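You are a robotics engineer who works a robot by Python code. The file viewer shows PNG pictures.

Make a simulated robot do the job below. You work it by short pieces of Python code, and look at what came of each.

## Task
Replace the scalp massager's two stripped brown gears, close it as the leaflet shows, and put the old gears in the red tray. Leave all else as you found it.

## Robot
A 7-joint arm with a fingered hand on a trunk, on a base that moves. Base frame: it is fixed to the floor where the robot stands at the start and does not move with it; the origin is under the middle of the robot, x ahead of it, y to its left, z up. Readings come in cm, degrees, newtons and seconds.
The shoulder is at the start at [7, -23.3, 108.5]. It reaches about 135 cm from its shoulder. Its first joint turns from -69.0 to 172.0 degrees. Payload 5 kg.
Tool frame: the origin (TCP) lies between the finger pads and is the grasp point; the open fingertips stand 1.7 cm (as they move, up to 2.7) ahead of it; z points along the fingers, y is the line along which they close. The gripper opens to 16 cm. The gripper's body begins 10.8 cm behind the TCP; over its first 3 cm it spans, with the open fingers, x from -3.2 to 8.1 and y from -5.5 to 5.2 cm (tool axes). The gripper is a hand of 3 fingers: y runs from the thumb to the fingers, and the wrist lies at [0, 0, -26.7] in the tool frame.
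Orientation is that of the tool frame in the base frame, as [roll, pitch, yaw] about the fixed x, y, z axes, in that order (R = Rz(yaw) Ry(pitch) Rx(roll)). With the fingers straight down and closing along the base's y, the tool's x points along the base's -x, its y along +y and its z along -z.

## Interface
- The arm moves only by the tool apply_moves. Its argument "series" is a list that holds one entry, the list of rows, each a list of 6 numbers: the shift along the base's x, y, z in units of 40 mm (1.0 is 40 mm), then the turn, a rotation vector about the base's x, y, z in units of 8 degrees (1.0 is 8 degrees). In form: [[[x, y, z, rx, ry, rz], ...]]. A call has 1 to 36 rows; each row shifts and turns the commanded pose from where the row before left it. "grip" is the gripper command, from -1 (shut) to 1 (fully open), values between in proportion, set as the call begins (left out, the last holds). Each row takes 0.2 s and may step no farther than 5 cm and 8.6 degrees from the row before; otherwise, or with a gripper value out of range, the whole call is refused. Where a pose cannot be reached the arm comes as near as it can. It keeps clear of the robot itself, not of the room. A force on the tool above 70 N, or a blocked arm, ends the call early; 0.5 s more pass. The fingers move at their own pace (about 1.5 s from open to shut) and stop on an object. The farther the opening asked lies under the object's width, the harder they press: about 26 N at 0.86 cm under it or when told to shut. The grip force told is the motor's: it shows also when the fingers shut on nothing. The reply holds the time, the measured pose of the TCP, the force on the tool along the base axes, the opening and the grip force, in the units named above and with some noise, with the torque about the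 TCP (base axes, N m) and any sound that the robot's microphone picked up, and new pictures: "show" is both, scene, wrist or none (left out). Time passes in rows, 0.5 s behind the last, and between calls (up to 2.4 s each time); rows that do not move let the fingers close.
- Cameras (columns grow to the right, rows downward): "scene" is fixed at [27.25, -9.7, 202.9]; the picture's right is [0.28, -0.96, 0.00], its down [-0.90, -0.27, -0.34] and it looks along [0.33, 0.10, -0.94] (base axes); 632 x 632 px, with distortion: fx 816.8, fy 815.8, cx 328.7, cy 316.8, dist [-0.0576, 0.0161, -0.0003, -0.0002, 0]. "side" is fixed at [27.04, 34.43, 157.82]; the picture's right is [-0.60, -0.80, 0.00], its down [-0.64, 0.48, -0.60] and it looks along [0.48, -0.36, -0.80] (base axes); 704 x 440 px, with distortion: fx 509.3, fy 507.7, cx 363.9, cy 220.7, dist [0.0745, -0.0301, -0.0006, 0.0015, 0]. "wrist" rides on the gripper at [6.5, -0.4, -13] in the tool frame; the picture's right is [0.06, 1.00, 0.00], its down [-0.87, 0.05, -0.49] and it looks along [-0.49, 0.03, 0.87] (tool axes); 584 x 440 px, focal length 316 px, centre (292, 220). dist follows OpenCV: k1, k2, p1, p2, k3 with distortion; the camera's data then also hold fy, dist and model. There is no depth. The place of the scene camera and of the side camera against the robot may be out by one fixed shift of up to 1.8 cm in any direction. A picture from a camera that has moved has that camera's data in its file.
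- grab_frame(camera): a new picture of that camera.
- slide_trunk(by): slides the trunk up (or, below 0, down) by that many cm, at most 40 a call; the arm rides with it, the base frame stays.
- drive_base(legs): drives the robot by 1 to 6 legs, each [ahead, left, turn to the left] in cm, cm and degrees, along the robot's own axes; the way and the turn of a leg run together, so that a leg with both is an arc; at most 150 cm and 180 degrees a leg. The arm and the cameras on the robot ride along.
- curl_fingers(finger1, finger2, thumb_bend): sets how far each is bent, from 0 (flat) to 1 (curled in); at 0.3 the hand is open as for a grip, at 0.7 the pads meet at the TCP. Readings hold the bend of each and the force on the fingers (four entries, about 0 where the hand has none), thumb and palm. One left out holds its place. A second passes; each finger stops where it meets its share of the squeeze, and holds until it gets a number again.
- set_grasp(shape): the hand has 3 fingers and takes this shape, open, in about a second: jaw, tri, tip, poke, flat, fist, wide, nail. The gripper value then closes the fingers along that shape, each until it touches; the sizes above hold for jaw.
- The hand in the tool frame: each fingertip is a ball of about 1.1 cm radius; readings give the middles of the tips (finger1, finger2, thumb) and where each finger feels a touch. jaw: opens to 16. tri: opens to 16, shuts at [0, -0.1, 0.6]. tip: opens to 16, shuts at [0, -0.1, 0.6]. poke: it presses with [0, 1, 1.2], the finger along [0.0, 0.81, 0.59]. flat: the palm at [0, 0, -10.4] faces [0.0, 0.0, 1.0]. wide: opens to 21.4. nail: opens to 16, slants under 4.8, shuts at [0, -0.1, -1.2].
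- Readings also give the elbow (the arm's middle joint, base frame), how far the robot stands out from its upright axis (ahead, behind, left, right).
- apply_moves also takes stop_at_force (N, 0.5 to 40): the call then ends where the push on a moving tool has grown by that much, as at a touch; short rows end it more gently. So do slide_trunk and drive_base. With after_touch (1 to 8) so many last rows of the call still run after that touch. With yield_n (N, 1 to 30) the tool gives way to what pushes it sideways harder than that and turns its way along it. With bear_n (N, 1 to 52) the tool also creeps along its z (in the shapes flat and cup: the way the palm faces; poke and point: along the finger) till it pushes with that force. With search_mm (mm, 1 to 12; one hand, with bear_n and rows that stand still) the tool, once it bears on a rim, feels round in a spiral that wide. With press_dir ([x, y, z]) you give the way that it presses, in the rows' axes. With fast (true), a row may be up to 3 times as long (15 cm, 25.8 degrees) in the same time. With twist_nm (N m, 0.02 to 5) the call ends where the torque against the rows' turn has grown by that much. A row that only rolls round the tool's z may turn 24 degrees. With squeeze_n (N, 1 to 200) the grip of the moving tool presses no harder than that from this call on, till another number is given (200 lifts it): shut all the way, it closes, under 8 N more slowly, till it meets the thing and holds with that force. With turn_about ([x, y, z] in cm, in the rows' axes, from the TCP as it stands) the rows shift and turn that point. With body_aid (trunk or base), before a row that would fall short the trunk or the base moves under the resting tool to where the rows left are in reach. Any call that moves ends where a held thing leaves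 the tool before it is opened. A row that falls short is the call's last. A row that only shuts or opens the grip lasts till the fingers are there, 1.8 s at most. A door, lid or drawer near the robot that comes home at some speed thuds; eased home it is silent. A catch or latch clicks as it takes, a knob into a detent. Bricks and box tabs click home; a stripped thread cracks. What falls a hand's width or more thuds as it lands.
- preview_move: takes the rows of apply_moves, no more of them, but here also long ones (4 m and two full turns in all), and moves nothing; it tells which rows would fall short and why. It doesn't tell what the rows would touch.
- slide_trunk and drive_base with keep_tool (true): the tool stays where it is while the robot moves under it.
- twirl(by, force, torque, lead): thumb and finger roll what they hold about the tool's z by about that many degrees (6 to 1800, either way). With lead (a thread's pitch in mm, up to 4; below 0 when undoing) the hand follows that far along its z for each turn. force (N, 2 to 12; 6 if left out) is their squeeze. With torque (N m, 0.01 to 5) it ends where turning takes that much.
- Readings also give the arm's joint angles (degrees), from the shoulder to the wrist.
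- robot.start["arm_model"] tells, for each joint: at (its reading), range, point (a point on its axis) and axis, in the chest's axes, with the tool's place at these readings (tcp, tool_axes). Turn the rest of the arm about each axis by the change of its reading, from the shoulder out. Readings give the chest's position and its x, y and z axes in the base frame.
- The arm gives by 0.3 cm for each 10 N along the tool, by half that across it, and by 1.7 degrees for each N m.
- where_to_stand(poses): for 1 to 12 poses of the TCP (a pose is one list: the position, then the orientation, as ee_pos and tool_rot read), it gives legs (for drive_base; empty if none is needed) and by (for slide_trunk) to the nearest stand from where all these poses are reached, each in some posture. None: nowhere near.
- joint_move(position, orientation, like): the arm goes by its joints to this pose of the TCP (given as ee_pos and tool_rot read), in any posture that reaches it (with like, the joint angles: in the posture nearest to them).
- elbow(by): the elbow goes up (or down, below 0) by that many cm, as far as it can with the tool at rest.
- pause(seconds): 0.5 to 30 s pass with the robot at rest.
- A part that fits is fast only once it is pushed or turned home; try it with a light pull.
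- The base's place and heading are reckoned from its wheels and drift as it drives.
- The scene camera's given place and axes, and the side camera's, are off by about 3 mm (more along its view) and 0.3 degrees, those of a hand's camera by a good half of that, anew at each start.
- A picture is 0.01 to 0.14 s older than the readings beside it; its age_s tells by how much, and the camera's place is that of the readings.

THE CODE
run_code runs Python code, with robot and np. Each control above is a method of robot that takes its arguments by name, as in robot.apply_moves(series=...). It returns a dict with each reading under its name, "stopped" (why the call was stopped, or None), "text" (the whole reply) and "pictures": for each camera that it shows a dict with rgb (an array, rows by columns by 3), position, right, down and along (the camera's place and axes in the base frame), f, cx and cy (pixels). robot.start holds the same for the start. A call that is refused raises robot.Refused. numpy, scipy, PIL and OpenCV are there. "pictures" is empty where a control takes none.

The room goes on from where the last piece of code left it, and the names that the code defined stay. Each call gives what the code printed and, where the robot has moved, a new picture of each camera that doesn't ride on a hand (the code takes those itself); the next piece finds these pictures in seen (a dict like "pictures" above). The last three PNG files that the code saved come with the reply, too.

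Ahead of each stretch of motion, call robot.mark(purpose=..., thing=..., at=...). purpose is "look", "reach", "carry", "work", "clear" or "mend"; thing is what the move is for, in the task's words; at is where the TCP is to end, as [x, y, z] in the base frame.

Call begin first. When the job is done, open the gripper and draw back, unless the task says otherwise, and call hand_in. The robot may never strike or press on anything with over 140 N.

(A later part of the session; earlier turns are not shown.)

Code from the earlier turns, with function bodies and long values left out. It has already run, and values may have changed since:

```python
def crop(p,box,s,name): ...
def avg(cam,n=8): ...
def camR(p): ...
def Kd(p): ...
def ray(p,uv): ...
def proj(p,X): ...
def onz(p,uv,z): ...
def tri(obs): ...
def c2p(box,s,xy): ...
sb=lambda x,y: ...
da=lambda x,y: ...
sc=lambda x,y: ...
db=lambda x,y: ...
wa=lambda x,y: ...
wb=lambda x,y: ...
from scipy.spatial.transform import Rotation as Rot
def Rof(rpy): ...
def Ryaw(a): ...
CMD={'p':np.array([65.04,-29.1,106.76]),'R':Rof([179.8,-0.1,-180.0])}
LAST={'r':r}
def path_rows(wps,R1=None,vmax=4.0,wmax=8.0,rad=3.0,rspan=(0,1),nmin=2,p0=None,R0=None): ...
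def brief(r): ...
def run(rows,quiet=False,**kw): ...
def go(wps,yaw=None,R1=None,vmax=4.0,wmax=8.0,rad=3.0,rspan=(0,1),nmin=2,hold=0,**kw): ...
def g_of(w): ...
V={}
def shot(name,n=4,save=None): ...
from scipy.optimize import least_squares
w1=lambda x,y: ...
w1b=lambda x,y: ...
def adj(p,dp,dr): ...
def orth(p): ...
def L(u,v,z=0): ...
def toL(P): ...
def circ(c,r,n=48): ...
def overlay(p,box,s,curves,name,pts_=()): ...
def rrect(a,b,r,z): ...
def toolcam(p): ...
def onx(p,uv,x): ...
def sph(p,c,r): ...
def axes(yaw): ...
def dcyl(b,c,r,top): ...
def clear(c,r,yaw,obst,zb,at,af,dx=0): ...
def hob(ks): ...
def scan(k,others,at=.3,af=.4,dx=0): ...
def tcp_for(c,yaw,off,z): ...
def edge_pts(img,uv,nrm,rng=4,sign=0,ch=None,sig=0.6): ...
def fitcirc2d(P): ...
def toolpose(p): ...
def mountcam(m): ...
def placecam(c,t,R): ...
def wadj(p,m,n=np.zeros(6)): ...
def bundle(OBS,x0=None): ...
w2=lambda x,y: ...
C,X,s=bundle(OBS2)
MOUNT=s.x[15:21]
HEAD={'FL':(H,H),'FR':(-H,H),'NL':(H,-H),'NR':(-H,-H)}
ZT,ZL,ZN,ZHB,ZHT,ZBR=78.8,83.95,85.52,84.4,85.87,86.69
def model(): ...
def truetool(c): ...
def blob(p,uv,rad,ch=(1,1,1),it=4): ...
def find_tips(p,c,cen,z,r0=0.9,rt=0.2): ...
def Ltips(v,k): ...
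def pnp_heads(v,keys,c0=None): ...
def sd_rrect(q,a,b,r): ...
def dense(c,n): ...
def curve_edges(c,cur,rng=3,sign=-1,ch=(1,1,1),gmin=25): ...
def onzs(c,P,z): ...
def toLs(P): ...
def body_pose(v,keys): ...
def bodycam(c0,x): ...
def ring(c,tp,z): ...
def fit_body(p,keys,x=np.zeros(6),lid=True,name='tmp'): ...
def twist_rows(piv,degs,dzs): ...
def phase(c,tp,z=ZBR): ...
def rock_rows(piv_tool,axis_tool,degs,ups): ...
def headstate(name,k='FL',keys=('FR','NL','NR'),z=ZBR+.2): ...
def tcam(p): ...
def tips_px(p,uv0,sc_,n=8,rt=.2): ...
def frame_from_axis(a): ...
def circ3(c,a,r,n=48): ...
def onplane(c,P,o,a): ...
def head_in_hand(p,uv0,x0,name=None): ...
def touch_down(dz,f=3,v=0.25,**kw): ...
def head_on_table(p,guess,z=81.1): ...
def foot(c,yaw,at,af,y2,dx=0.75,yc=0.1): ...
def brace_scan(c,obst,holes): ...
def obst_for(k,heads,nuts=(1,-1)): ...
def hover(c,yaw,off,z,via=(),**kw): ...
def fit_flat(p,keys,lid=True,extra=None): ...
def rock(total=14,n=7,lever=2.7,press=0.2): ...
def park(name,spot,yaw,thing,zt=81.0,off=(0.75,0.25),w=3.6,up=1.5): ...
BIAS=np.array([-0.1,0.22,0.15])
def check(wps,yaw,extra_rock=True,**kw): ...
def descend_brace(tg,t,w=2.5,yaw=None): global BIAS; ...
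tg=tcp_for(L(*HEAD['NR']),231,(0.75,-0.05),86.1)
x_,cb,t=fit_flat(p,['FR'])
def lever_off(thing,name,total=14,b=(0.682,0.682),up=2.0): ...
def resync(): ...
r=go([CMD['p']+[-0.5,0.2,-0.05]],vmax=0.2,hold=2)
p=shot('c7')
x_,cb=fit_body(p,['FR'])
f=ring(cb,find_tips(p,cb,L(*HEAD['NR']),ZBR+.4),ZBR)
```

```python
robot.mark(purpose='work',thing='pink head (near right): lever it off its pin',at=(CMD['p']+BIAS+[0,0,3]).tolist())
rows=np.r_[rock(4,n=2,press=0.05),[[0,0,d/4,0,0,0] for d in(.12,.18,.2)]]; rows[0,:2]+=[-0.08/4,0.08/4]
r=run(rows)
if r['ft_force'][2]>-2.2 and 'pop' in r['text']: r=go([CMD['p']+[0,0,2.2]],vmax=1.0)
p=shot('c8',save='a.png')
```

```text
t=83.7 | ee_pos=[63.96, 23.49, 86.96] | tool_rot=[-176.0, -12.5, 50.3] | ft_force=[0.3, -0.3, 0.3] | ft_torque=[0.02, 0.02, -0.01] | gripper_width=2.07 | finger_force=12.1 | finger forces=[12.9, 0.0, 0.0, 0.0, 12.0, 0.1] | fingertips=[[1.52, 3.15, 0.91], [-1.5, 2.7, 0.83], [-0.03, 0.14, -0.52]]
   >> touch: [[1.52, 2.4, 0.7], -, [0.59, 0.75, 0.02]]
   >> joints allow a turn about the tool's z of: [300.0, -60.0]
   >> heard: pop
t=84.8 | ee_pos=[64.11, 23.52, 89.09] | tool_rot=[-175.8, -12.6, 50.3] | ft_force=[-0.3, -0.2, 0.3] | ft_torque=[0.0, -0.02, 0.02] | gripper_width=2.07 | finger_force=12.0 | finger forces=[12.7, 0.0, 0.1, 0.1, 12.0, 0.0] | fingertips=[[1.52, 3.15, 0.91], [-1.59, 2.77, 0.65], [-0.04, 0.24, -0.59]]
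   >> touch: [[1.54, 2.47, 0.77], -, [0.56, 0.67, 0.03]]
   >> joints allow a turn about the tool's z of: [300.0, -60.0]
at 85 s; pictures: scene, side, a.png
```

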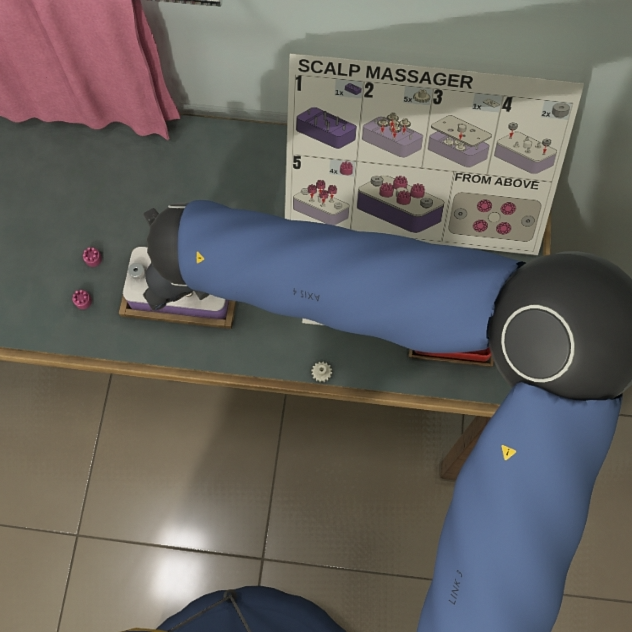

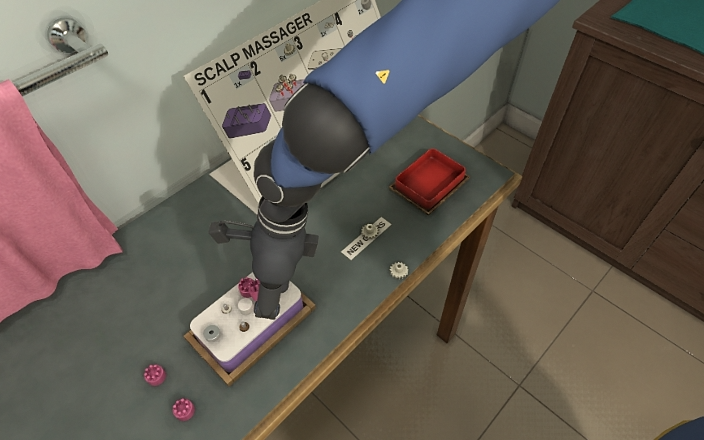

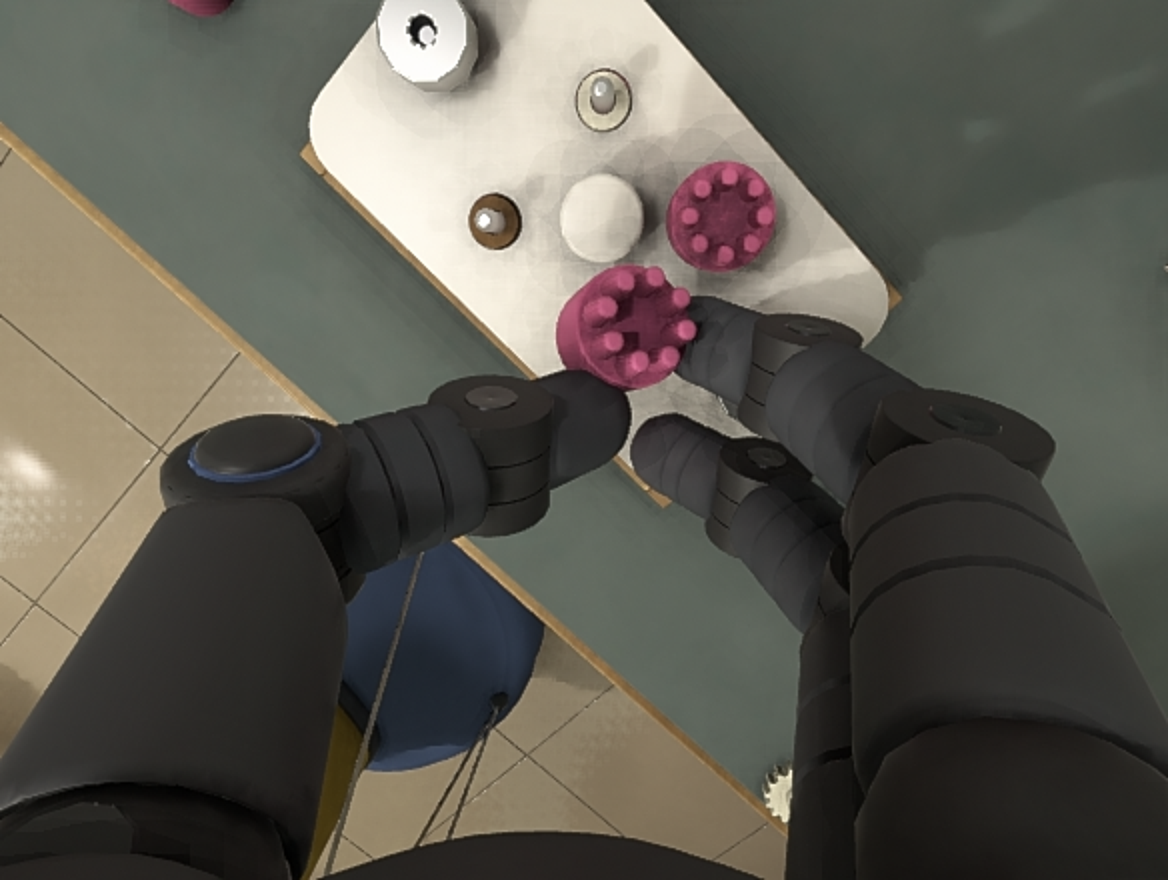

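```python
p=V['c8']; crop(p,(260,115,370,225),10,'b.png')
tpx=np.array([(626,281),(654,276),(681,297),(686,329),(667,356),(638,363),(612,342),(606,308)])/2-.5
c=tcam(p); tpx=np.array([blob(p,u,4.5,(1,.5,1)) for u in tpx])
best=[]
for ay in(-.5,0,.5):
  for ax_ in(-.6,0,.3):
    def res(x):
        a=np.r_[x[3:5],1]; a/=np.linalg.norm(a); e1,e2,_=frame_from_axis(a); t_=x[5]-np.arange(8)*np.pi/4*x0s
        return (proj(c,x[:3]+.9*(np.outer(np.cos(t_),e1)+np.outer(np.sin(t_),e2)))-tpx).ravel()
    for x0s in(1,-1):
        s=least_squares(res,[1.8,1.6,-1,ax_,ay,0]); best.append((round(s.cost,2),tuple(s.x.round(2))))
print(sorted(set(best))[:5])
x=np.array([b for b in sorted(set(best)) if b[1][4]<0][0][1]); a=np.r_[x[3:5],1]; a/=np.linalg.norm(a); o=x[:3]
overlay(c,(260,115,370,225),10,[(circ3(o,a,.9),3),(circ3(o+a*.85,a,1.345),1),(circ3(o+a*2.33,a,1.345),2)],'a.png'); print(o,a,o+a*2.33)
```

```text
[(np.float64(0.15), (np.float64(2.34), np.float64(1.51), np.float64(-0.43), np.float64(-0.63), np.float64(-0.31), np.float64(-0.64))), (np.float64(1.53), (np.float64(2.3), np.float64(1.49), np.float64(-0.37), np.float64(-0.06), np.float64(0.5), np.float64(-0.69))), (np.float64(415.19), (np.float64(2.79), np.float64(1.32), np.float64(-1.83), np.float64(389528868.46), np.float64(-33217653.54), np.float64(-2.65))), (np.float64(415.19), (np.float64(2.79), np.float64(1.32), np.float64(-1.83), np.float64(13272062074.33), np.float64(-1141460916.87), np.float64(3.63))), (np.float64(415.19), (np.float64(2.79), np.float64(1.32), np.float64(-1.83), np.float64(25409370234.28), np.float64(-2166998764.83), np.float64(-2.65)))]
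[ 2.34  1.51 -0.43] [-0.51559731 -0.25370661  0.81840843] [1.13865826 0.91886359 1.47689165]
at 85 s; pictures: b.png, a.png
```

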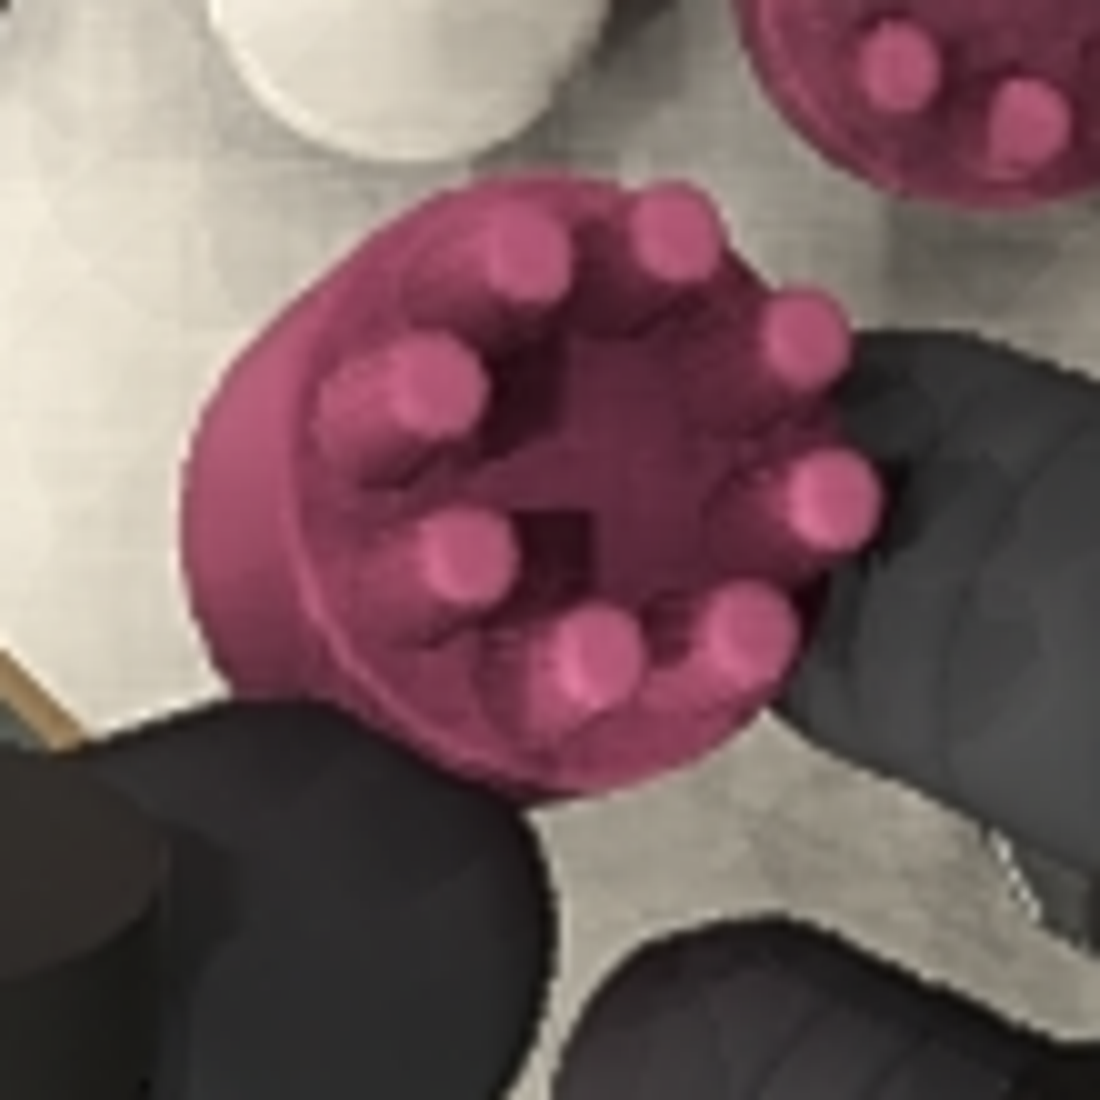

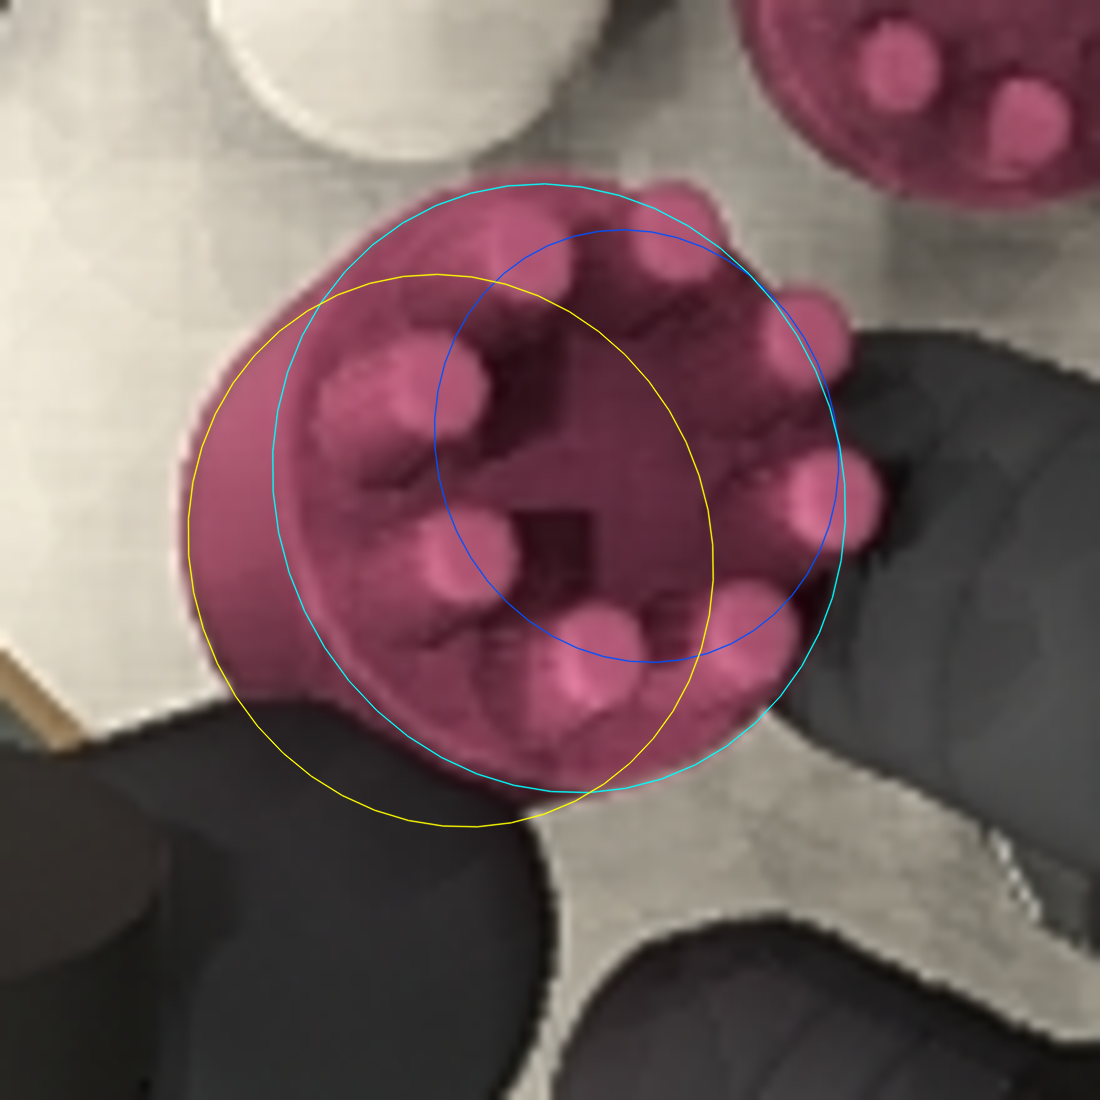

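```python
BIAS=np.array([-0.1,0.35,0.15])
def R_down(d,yaw):
    d=np.array(d,float)/np.linalg.norm(d); ax=np.cross(d,[0,0,1.]); ang=np.arcsin(np.linalg.norm(ax))
    return Ryaw(yaw)*Rot.from_rotvec(ax/np.linalg.norm(ax)*ang)
R1=R_down([-0.15,-0.25,0.956],200); print(R1.apply([-0.15,-0.25,0.956]))
spot=L(-15.5,-4,79.05); tg=spot-R1.apply([1.14,0.92,1.48])+[0,0,0.51]
d=tg[:2]-BIAS[:2]-CMD['p'][:2]; d/=np.linalg.norm(d)
wps=[np.r_[CMD['p'][:2]+d*1.5,90.3],np.r_[tg[:2]-BIAS[:2]-d*1.0,90],tg-BIAS+[0,0,.5]]
rows,_,_=path_rows(wps,R1,vmax=2.2,wmax=5,rad=3,rspan=(0.1,.8))
pv=robot.preview_move(series=[rows.tolist()])['text']; print(pv)
if pv.startswith('every row'):
    robot.mark(purpose='carry',thing='pink head (near right): set it on the table',at=tg.tolist())
    r=run(rows); r=touch_down(1.1,f=2.5); shot('c9',save='a.png')
```

```text
[-2.42867931e-17 -1.06951259e-16 -9.99467858e-01]
every row is in reach
fingertips at the last pose, as now bent (base frame): [[66.8, 9.2, 81.2], [63.9, 8.5, 80.8], [64.2, 11.5, 81.7]]
t=88.2 | ee_pos=[64.24, 11.58, 81.02] | tool_rot=[165.8, -8.7, 21.3] | ft_force=[0.1, 0.0, -0.6] | ft_torque=[0.01, 0.01, 0.0] | gripper_width=2.02 | finger_force=11.9 | finger forces=[12.2, 0.1, 0.0, 0.1, 11.4, 0.1] | fingertips=[[1.52, 3.15, 0.91], [-1.59, 2.77, 0.65], [-0.04, 0.24, -0.59]]
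   >> touch: [[1.45, 2.37, 0.65], -, [0.67, 0.65, -0.01]]
   >> joints allow a turn about the tool's z of: [260.0, -80.0]
t=89.3 | ee_pos=[64.21, 11.63, 80.81] | tool_rot=[165.6, -8.7, 21.3] | ft_force=[0.0, -1.3, 0.2] | ft_torque=[0.03, -0.04, -0.04] | gripper_width=2.01 | finger_force=15.3 | finger forces=[12.7, 0.8, 0.0, 0.1, 17.3, 0.0] | fingertips=[[1.5, 3.33, 0.94], [-1.59, 2.77, 0.65], [0.03, 0.8, -1.04]]
   >> touch: [[1.59, 2.68, 0.61], [-2.1, 2.64, 2.09], [0.64, 1.07, -0.14]]
   >> joints allow a turn about the tool's z of: [260.0, -80.0]
   >> stopped in row 3: the force on the tool changed by as much as was asked; the commanded pose now lies on the row's line, as far along as the tool got
   STOPPED: stopped in row 3: the force on the tool changed by as much as was asked; the commanded pose now lies on the row's line, as far along as the tool got
at 89 s; pictures: scene, side, a.png
```

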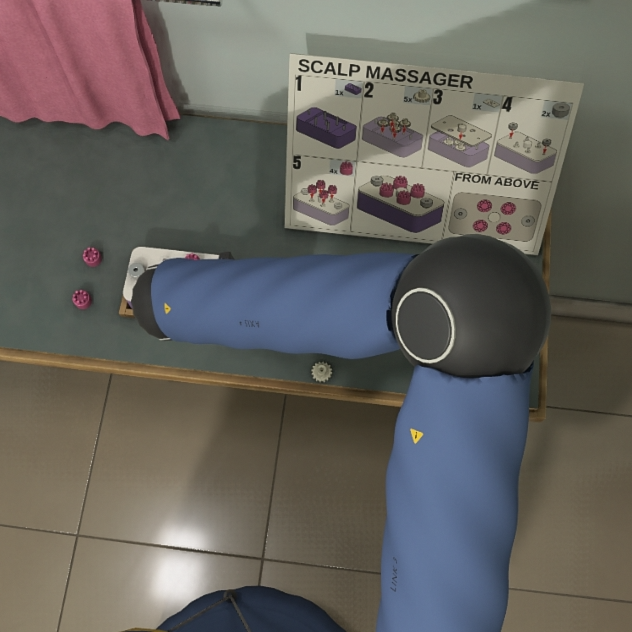

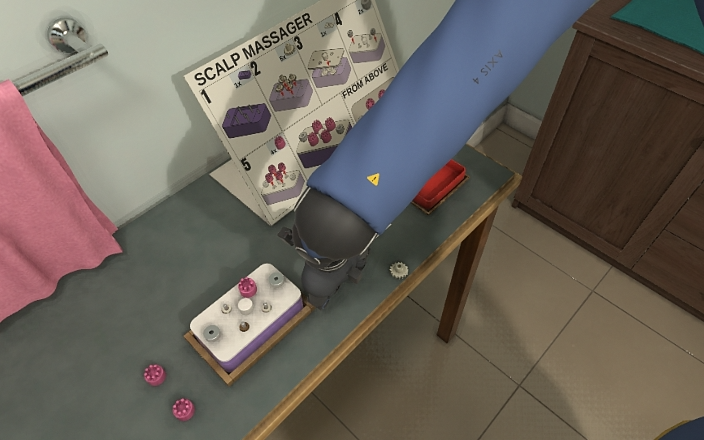

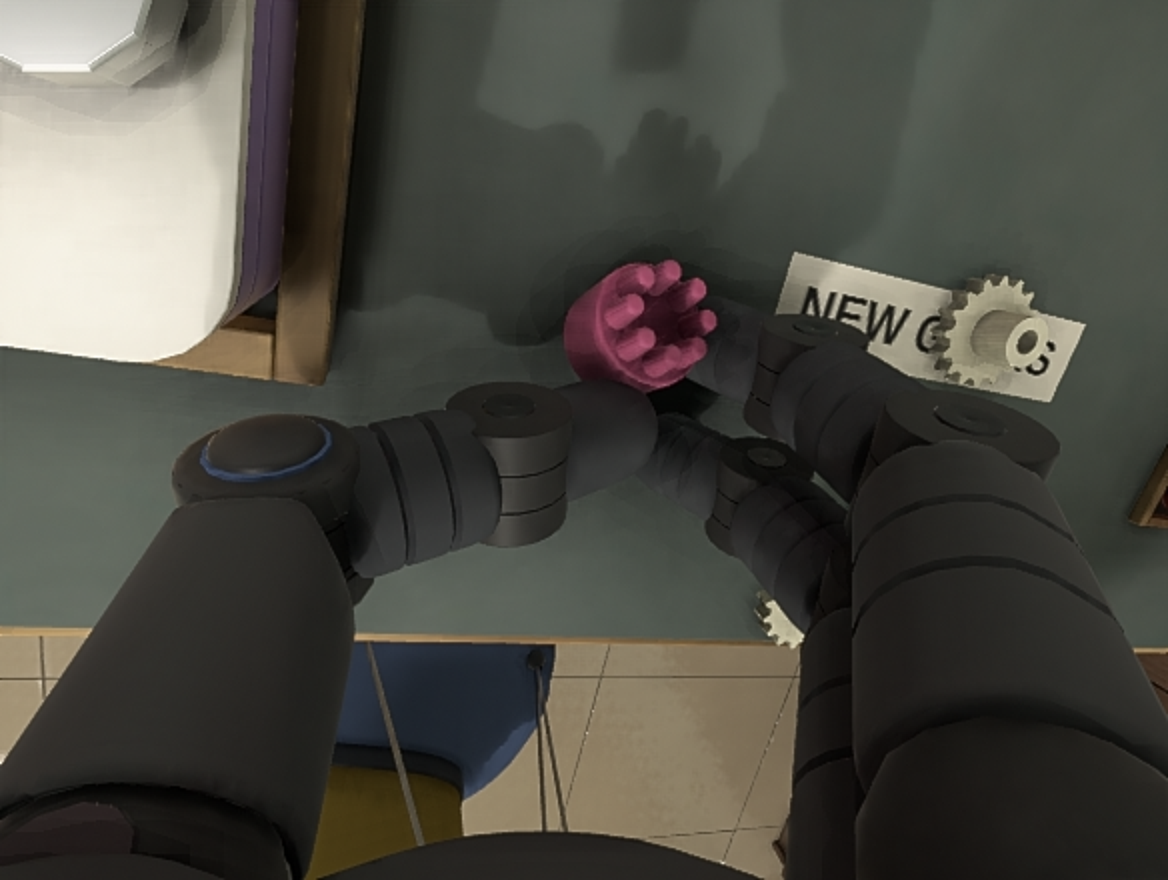

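```python
p=V['c9']; c=tcam(p); print(LAST['r']['bend'])
tpx=np.array([(645,278),(672,269),(698,289),(709,321),(697,350),(672,358),(645,338),(634,305)])/2-.5
tpx=np.array([blob(p,u,4.2,(1,.5,1),2) for u in tpx])
def fit8(c,tpx,x0):
    best=[]
    for sg in(1,-1):
        for ph in(0,2,4):
            def res(x):
                a=np.r_[x[3:5],1]; a/=np.linalg.norm(a); e1,e2,_=frame_from_axis(a); t_=x[5]-np.arange(8)*np.pi/4*sg
                return (proj(c,x[:3]+.9*(np.outer(np.cos(t_),e1)+np.outer(np.sin(t_),e2)))-tpx).ravel()
            s=least_squares(res,np.r_[x0,ph]); best.append((s.cost,s.x))
    x=min(best,key=lambda b:b[0])[1]; a=np.r_[x[3:5],1]; return x[:3],a/np.linalg.norm(a)
o,a=fit8(c,tpx,[2.4,2,-.4,-.6,-.7]); t,R=toolpose(p); ab=R.apply(a); print(o.round(2),a.round(2),'lean',np.degrees(np.arccos(-ab[2])).round(1),ab.round(2),'bottom',(t+R.apply(o+a*2.33)).round(2))
overlay(c,(260,115,380,225),9,[(circ3(o,a,.9),3),(circ3(o+a*.85,a,1.345),1),(circ3(o+a*2.33,a,1.345),2)],'a.png')
```

```text
[0.58, 0.62, 0.77]
[ 2.63  1.93 -0.83] [-0.57 -0.44  0.69] lean 31.0 [-0.51  0.08 -0.86] bottom [65.84 11.17 80.48]
at 89 s; pictures: a.png
```

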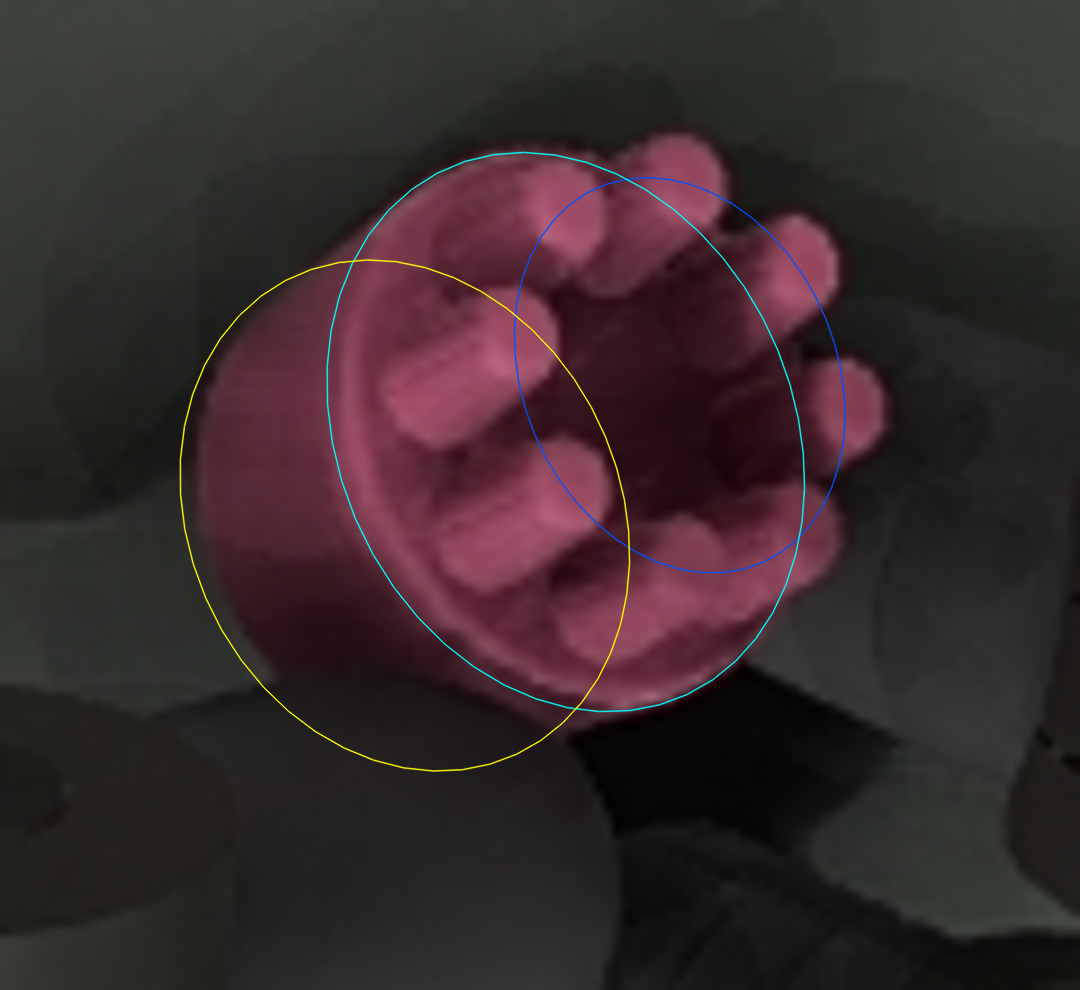

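```python
robot.mark(purpose='clear',thing='pink head (near right)',at=(CMD['p']+BIAS+[0,0,8]).tolist())
r=robot.curl_fingers(thumb_bend=0.71); LAST['r']=r; brief(r)
p=shot('c10',save='a.png')
```

```text
t=90.6 | ee_pos=[64.2, 11.63, 80.8] | tool_rot=[165.8, -8.7, 21.2] | ft_force=[0.6, 0.2, -0.4] | ft_torque=[0.03, 0.0, 0.0] | gripper_width=2.46 | finger_force=0.1 | finger forces=[0.0, 0.1, 0.0, 0.1, 0.0, 0.0] | fingertips=[[1.46, 3.19, 0.99], [-1.52, 2.64, 0.72], [-0.01, -0.17, -0.55]]
   >> mean force: [0.12, 0.09, 0.19]
at 91 s; pictures: scene, side, a.png
```

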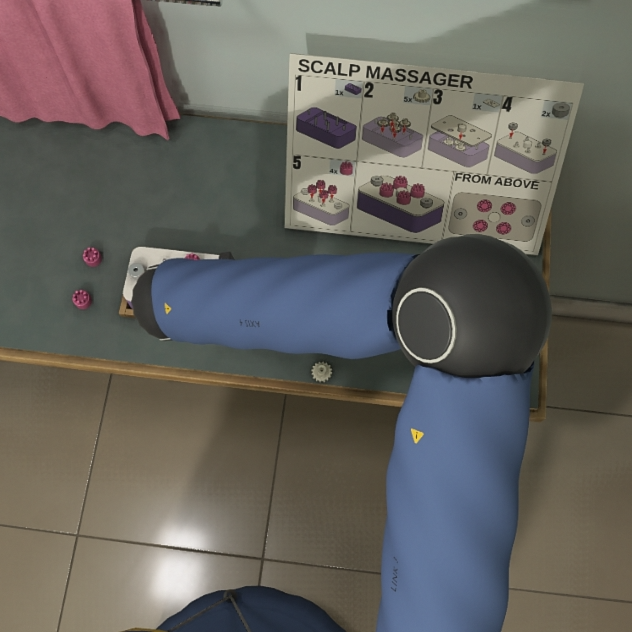

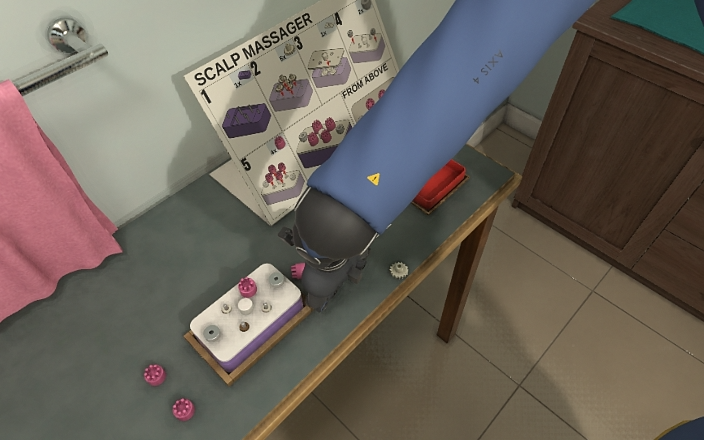

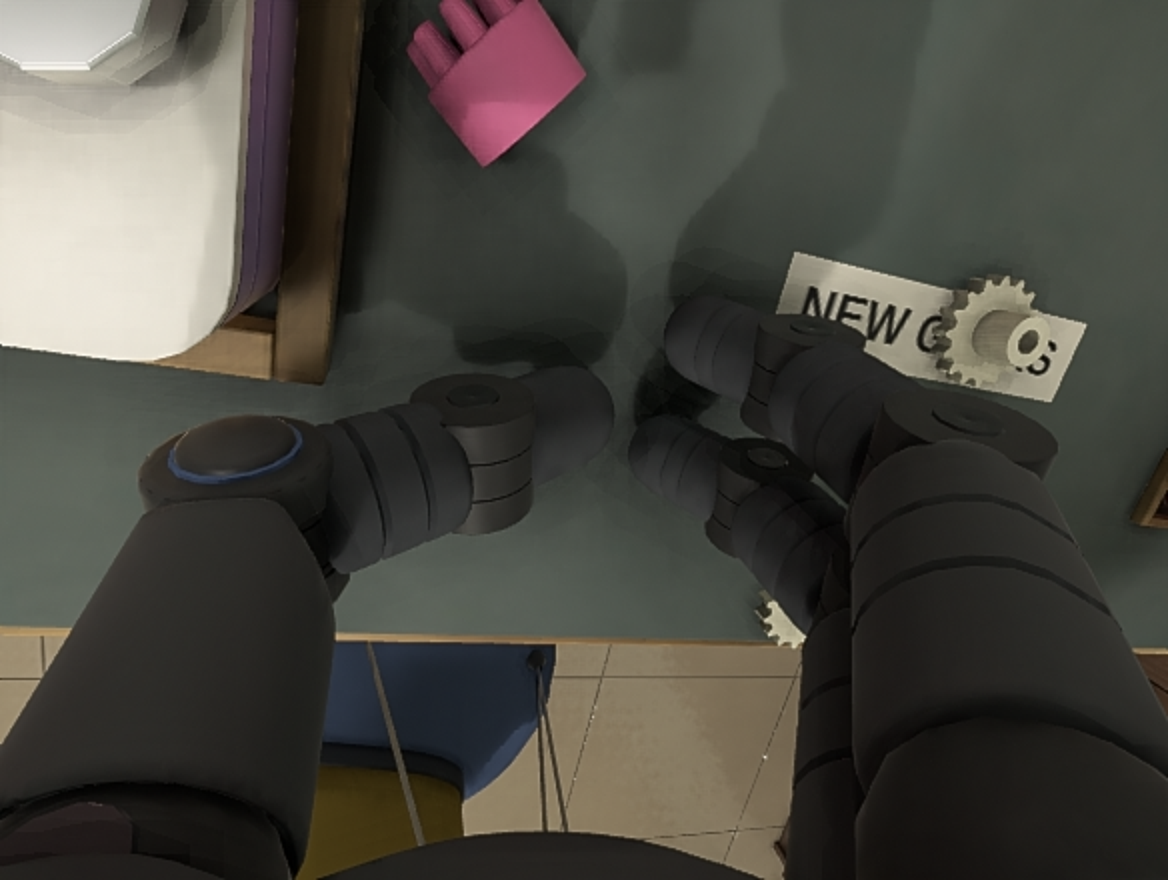

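```python
p=V['c10']; c=wadj(p,MOUNT); D2=avg('side',8); cD=dict(C['D']); cD['rgb']=D2['rgb']
A=onz(c,(484/2-.5,166/2-.5),80.38); B=onz(c,(586/2-.5,74/2-.5),80.38); print(A,B,np.linalg.norm(A-B))
b0=(A+B)/2; ax=np.cross(B-A,[0,0,1]); ax/=np.linalg.norm(ax); ax*=np.sign(ax[0]); print('base centre',b0,'axis to bristles',ax,np.degrees(np.arctan2(ax[1],ax[0])),toL(b0),toL(b0+2.3*ax))
cv=[(circ3(b0,ax,1.33),2),(circ3(b0+1.48*ax,ax,1.33),1),(circ3(b0+2.3*ax,ax,.9),3)]
overlay(c,(150,0,350,120),6,cv,'a.png'); overlay(cD,(260,240,330,300),14,cv,'b.png')
```

```text
[68.2414921  15.13471276 80.38      ] [70.62743127 13.83995428 80.38      ] 2.7146096000872846
base centre [69.43446168 14.48733352 80.38      ] axis to bristles [ 0.47695937  0.87892534 -0.        ] 61.51299871123606 [-12.49875623   0.23296742] [-10.69467609   1.65960502]
at 91 s; pictures: a.png, b.png
```

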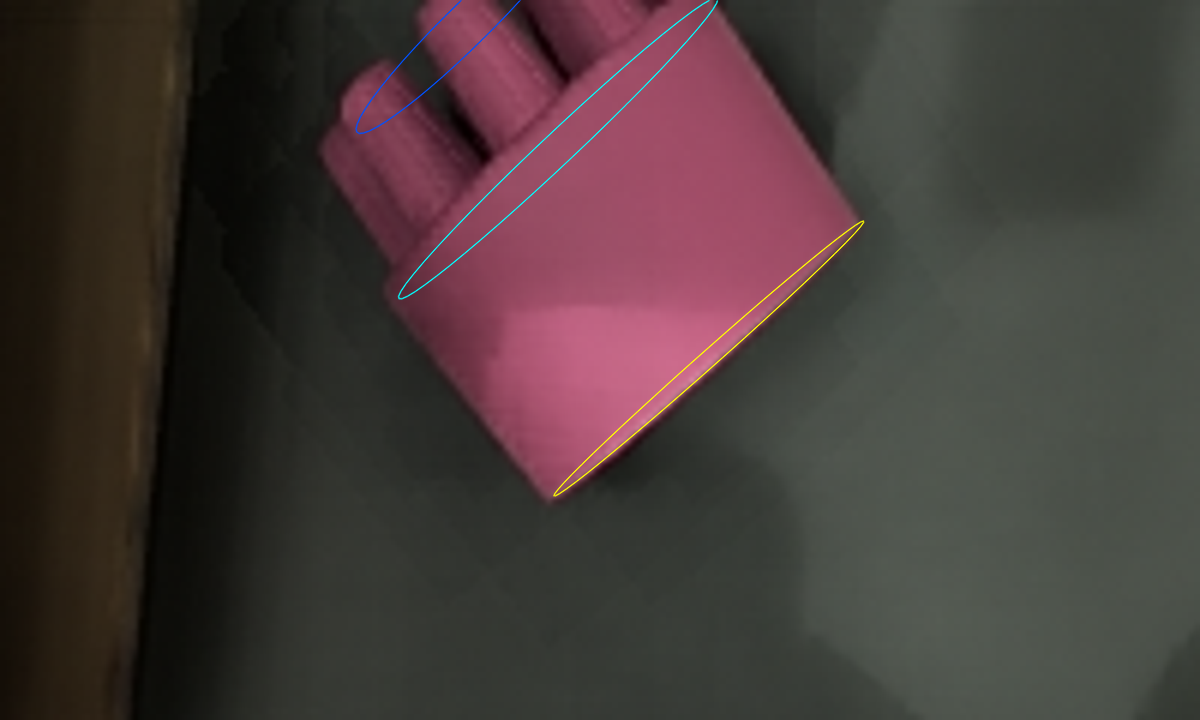

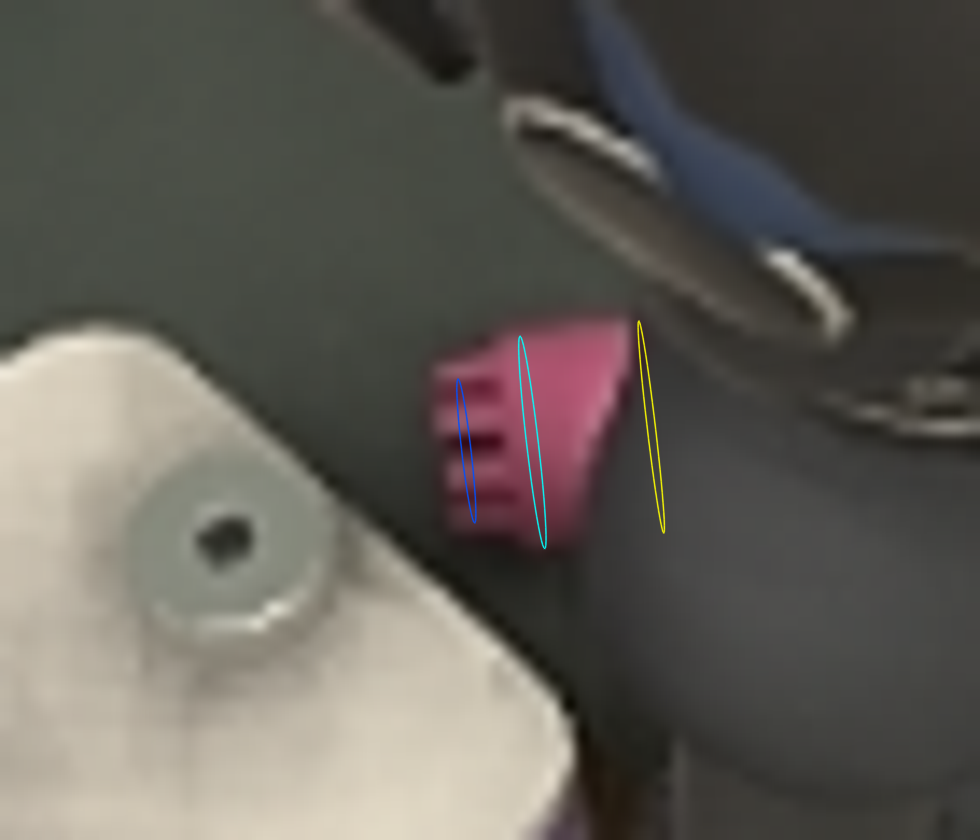

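```python
resync()
Rp=R_down([-0.17,0,0.985],125); print('wrist leans to',(-Rp.apply([0,0,1])).round(2))
TH=np.array([0,-7.22,0.48])
def thumb_at(xb,h): return np.r_[b0[:2]-xb*ax[:2],79.0+h]-Rp.apply(TH)-BIAS
start=thumb_at(-3.85,2.75)
robot.mark(purpose='mend',thing='pink head lying on its side: tip it upright with the thumb',at=(thumb_at(-0.15,3.55)+BIAS).tolist())
wps=[CMD['p']+[0,0,8],start+[0.3,-1.2,9]]
rows,_,_=path_rows(wps,Rp,vmax=2.5,rad=3,rspan=(0.2,1))
pv=robot.preview_move(series=[np.r_[rows,[[0,.3,-9/4,0,0,0]]].tolist()])['text']; print(pv)
if pv.startswith('every row'):
    r=run(rows,quiet=True)
    r=go([start+[0,-.3,5],start+[0,0,2.6]],vmax=1.2,grip=g_of(12),stop_at_force=4)
    p=shot('d1'); c=wadj(p,MOUNT); t,R=toolpose(p); print('thumb',(t+R.apply(r['fingertips'][2])).round(2),'wanted',np.r_[b0[:2]+3.85*ax[:2],79+5.35].round(2))
    cv=[(circ3(b0,ax,1.33),2),(circ3(b0+1.6*ax,ax,1.33),1),(circ3(b0+2.5*ax,ax,.9),3),(rrect(8.05,4.65,1.45,84.2),0),(circ(np.r_[b0[:2]+3.85*ax[:2],81.75],1.2),4)]
    overlay(c,(0,60,400,340),3,cv,'a.png')
```

```text
wrist leans to [-0.1   0.14  0.99]
every row is in reach
fingertips at the last pose, as now bent (base frame): [[64.0, 10.6, 81.4], [62.8, 13.4, 81.2], [65.7, 13.9, 82.6]]
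t=97.6 | ee_pos=[65.29, 13.72, 84.74] | tool_rot=[179.7, -9.8, -55.0] | ft_force=[0.1, -0.5, 0.4] | ft_torque=[0.02, 0.01, 0.01] | gripper_width=11.6 | finger_force=0.1 | finger forces=[0.0, 0.0, 0.0, 0.1, 0.0, 0.0] | fingertips=[[1.47, 6.96, 0.63], [-1.47, 7.03, 0.52], [0.04, -7.26, 0.43]]
   >> joints allow a turn about the tool's z of: [200.0, -160.0]
thumb [71.31 17.82 84.31] wanted [71.27 17.87 84.35]
at 98 s; pictures: scene, side, a.png
```

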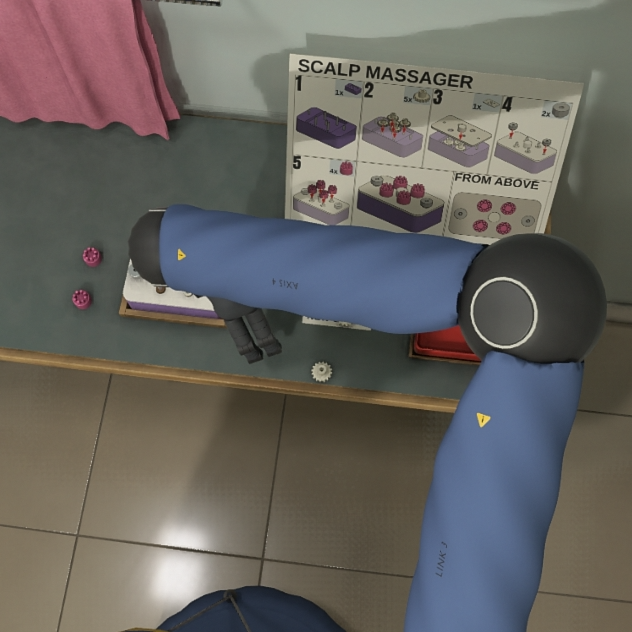

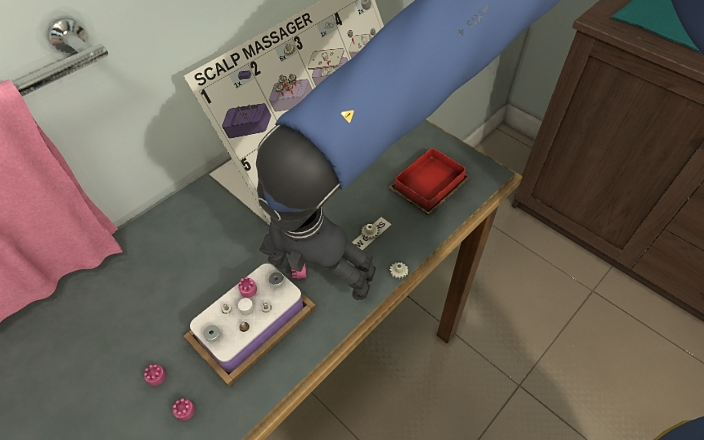

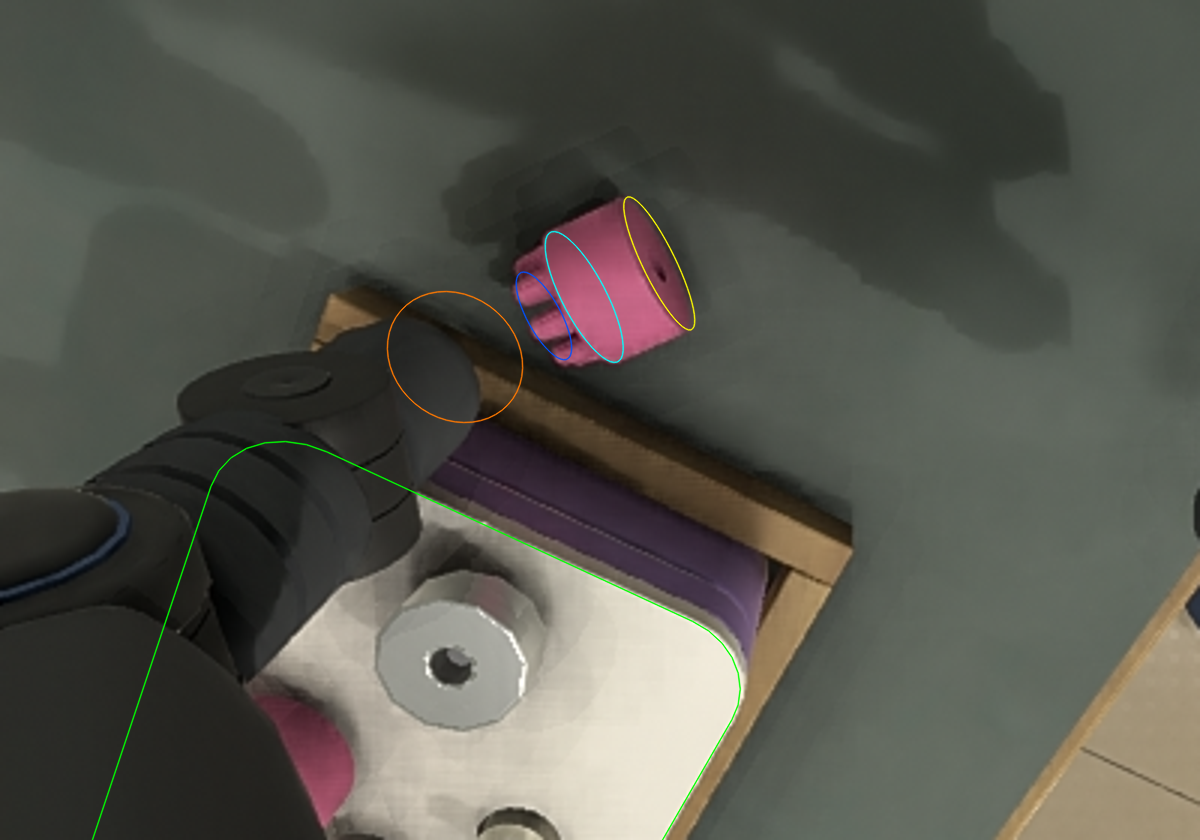

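```python
def rows_from_poses(poses):
    rows=[]; p,R=CMD['p'],CMD['R']
    for q,Rq in poses: rows.append(np.r_[(q-p)/4,(Rq*R.inv()).as_rotvec(degrees=True)/8]); p,R=q,Rq
    return np.array(rows)
from scipy.spatial.transform import Slerp
Rn=R_down([0.2,0,0.98],125); sl=Slerp([0,1],Rot.concatenate([CMD['R'],Rn]))
def tpose(xb,h,R): return np.r_[b0[:2]-xb*ax[:2],79.0+h]-R.apply(TH)-BIAS,R
seq=[tpose(-3.8,h,sl(f)) for h,f in((5.3,.2),(5.1,.5),(4.6,.8),(3.9,1),(3.2,1),(2.8,1))]
seq+=[tpose(xb,h,Rn) for xb,h in((-3.5,2.62),(-3.1,2.55),(-2.7,2.55),(-2.35,2.66),(-2.0,2.78),(-1.65,2.9),(-1.3,3.02),(-.95,3.14),(-.6,3.3),(-.3,3.48),(-.15,3.7),(-.15,4.4))]
r=run(rows_from_poses(seq),stop_at_force=5)
p=shot('d2',save='a.png')
```

```text
t=102.1 | ee_pos=[63.73, 10.39, 83.89] | tool_rot=[179.6, 11.6, -55.1] | ft_force=[-0.1, -1.1, -0.4] | ft_torque=[-0.04, 0.02, 0.01] | gripper_width=11.91 | finger_force=0.0 | finger forces=[0.1, 0.1, 0.1, 0.1, 0.0, 0.1] | fingertips=[[1.47, 6.96, 0.63], [-1.47, 7.03, 0.52], [0.0, -7.12, 0.55]]
   >> joints allow a turn about the tool's z of: [200.0, -160.0]
at 102 s; pictures: scene, side, a.png
```

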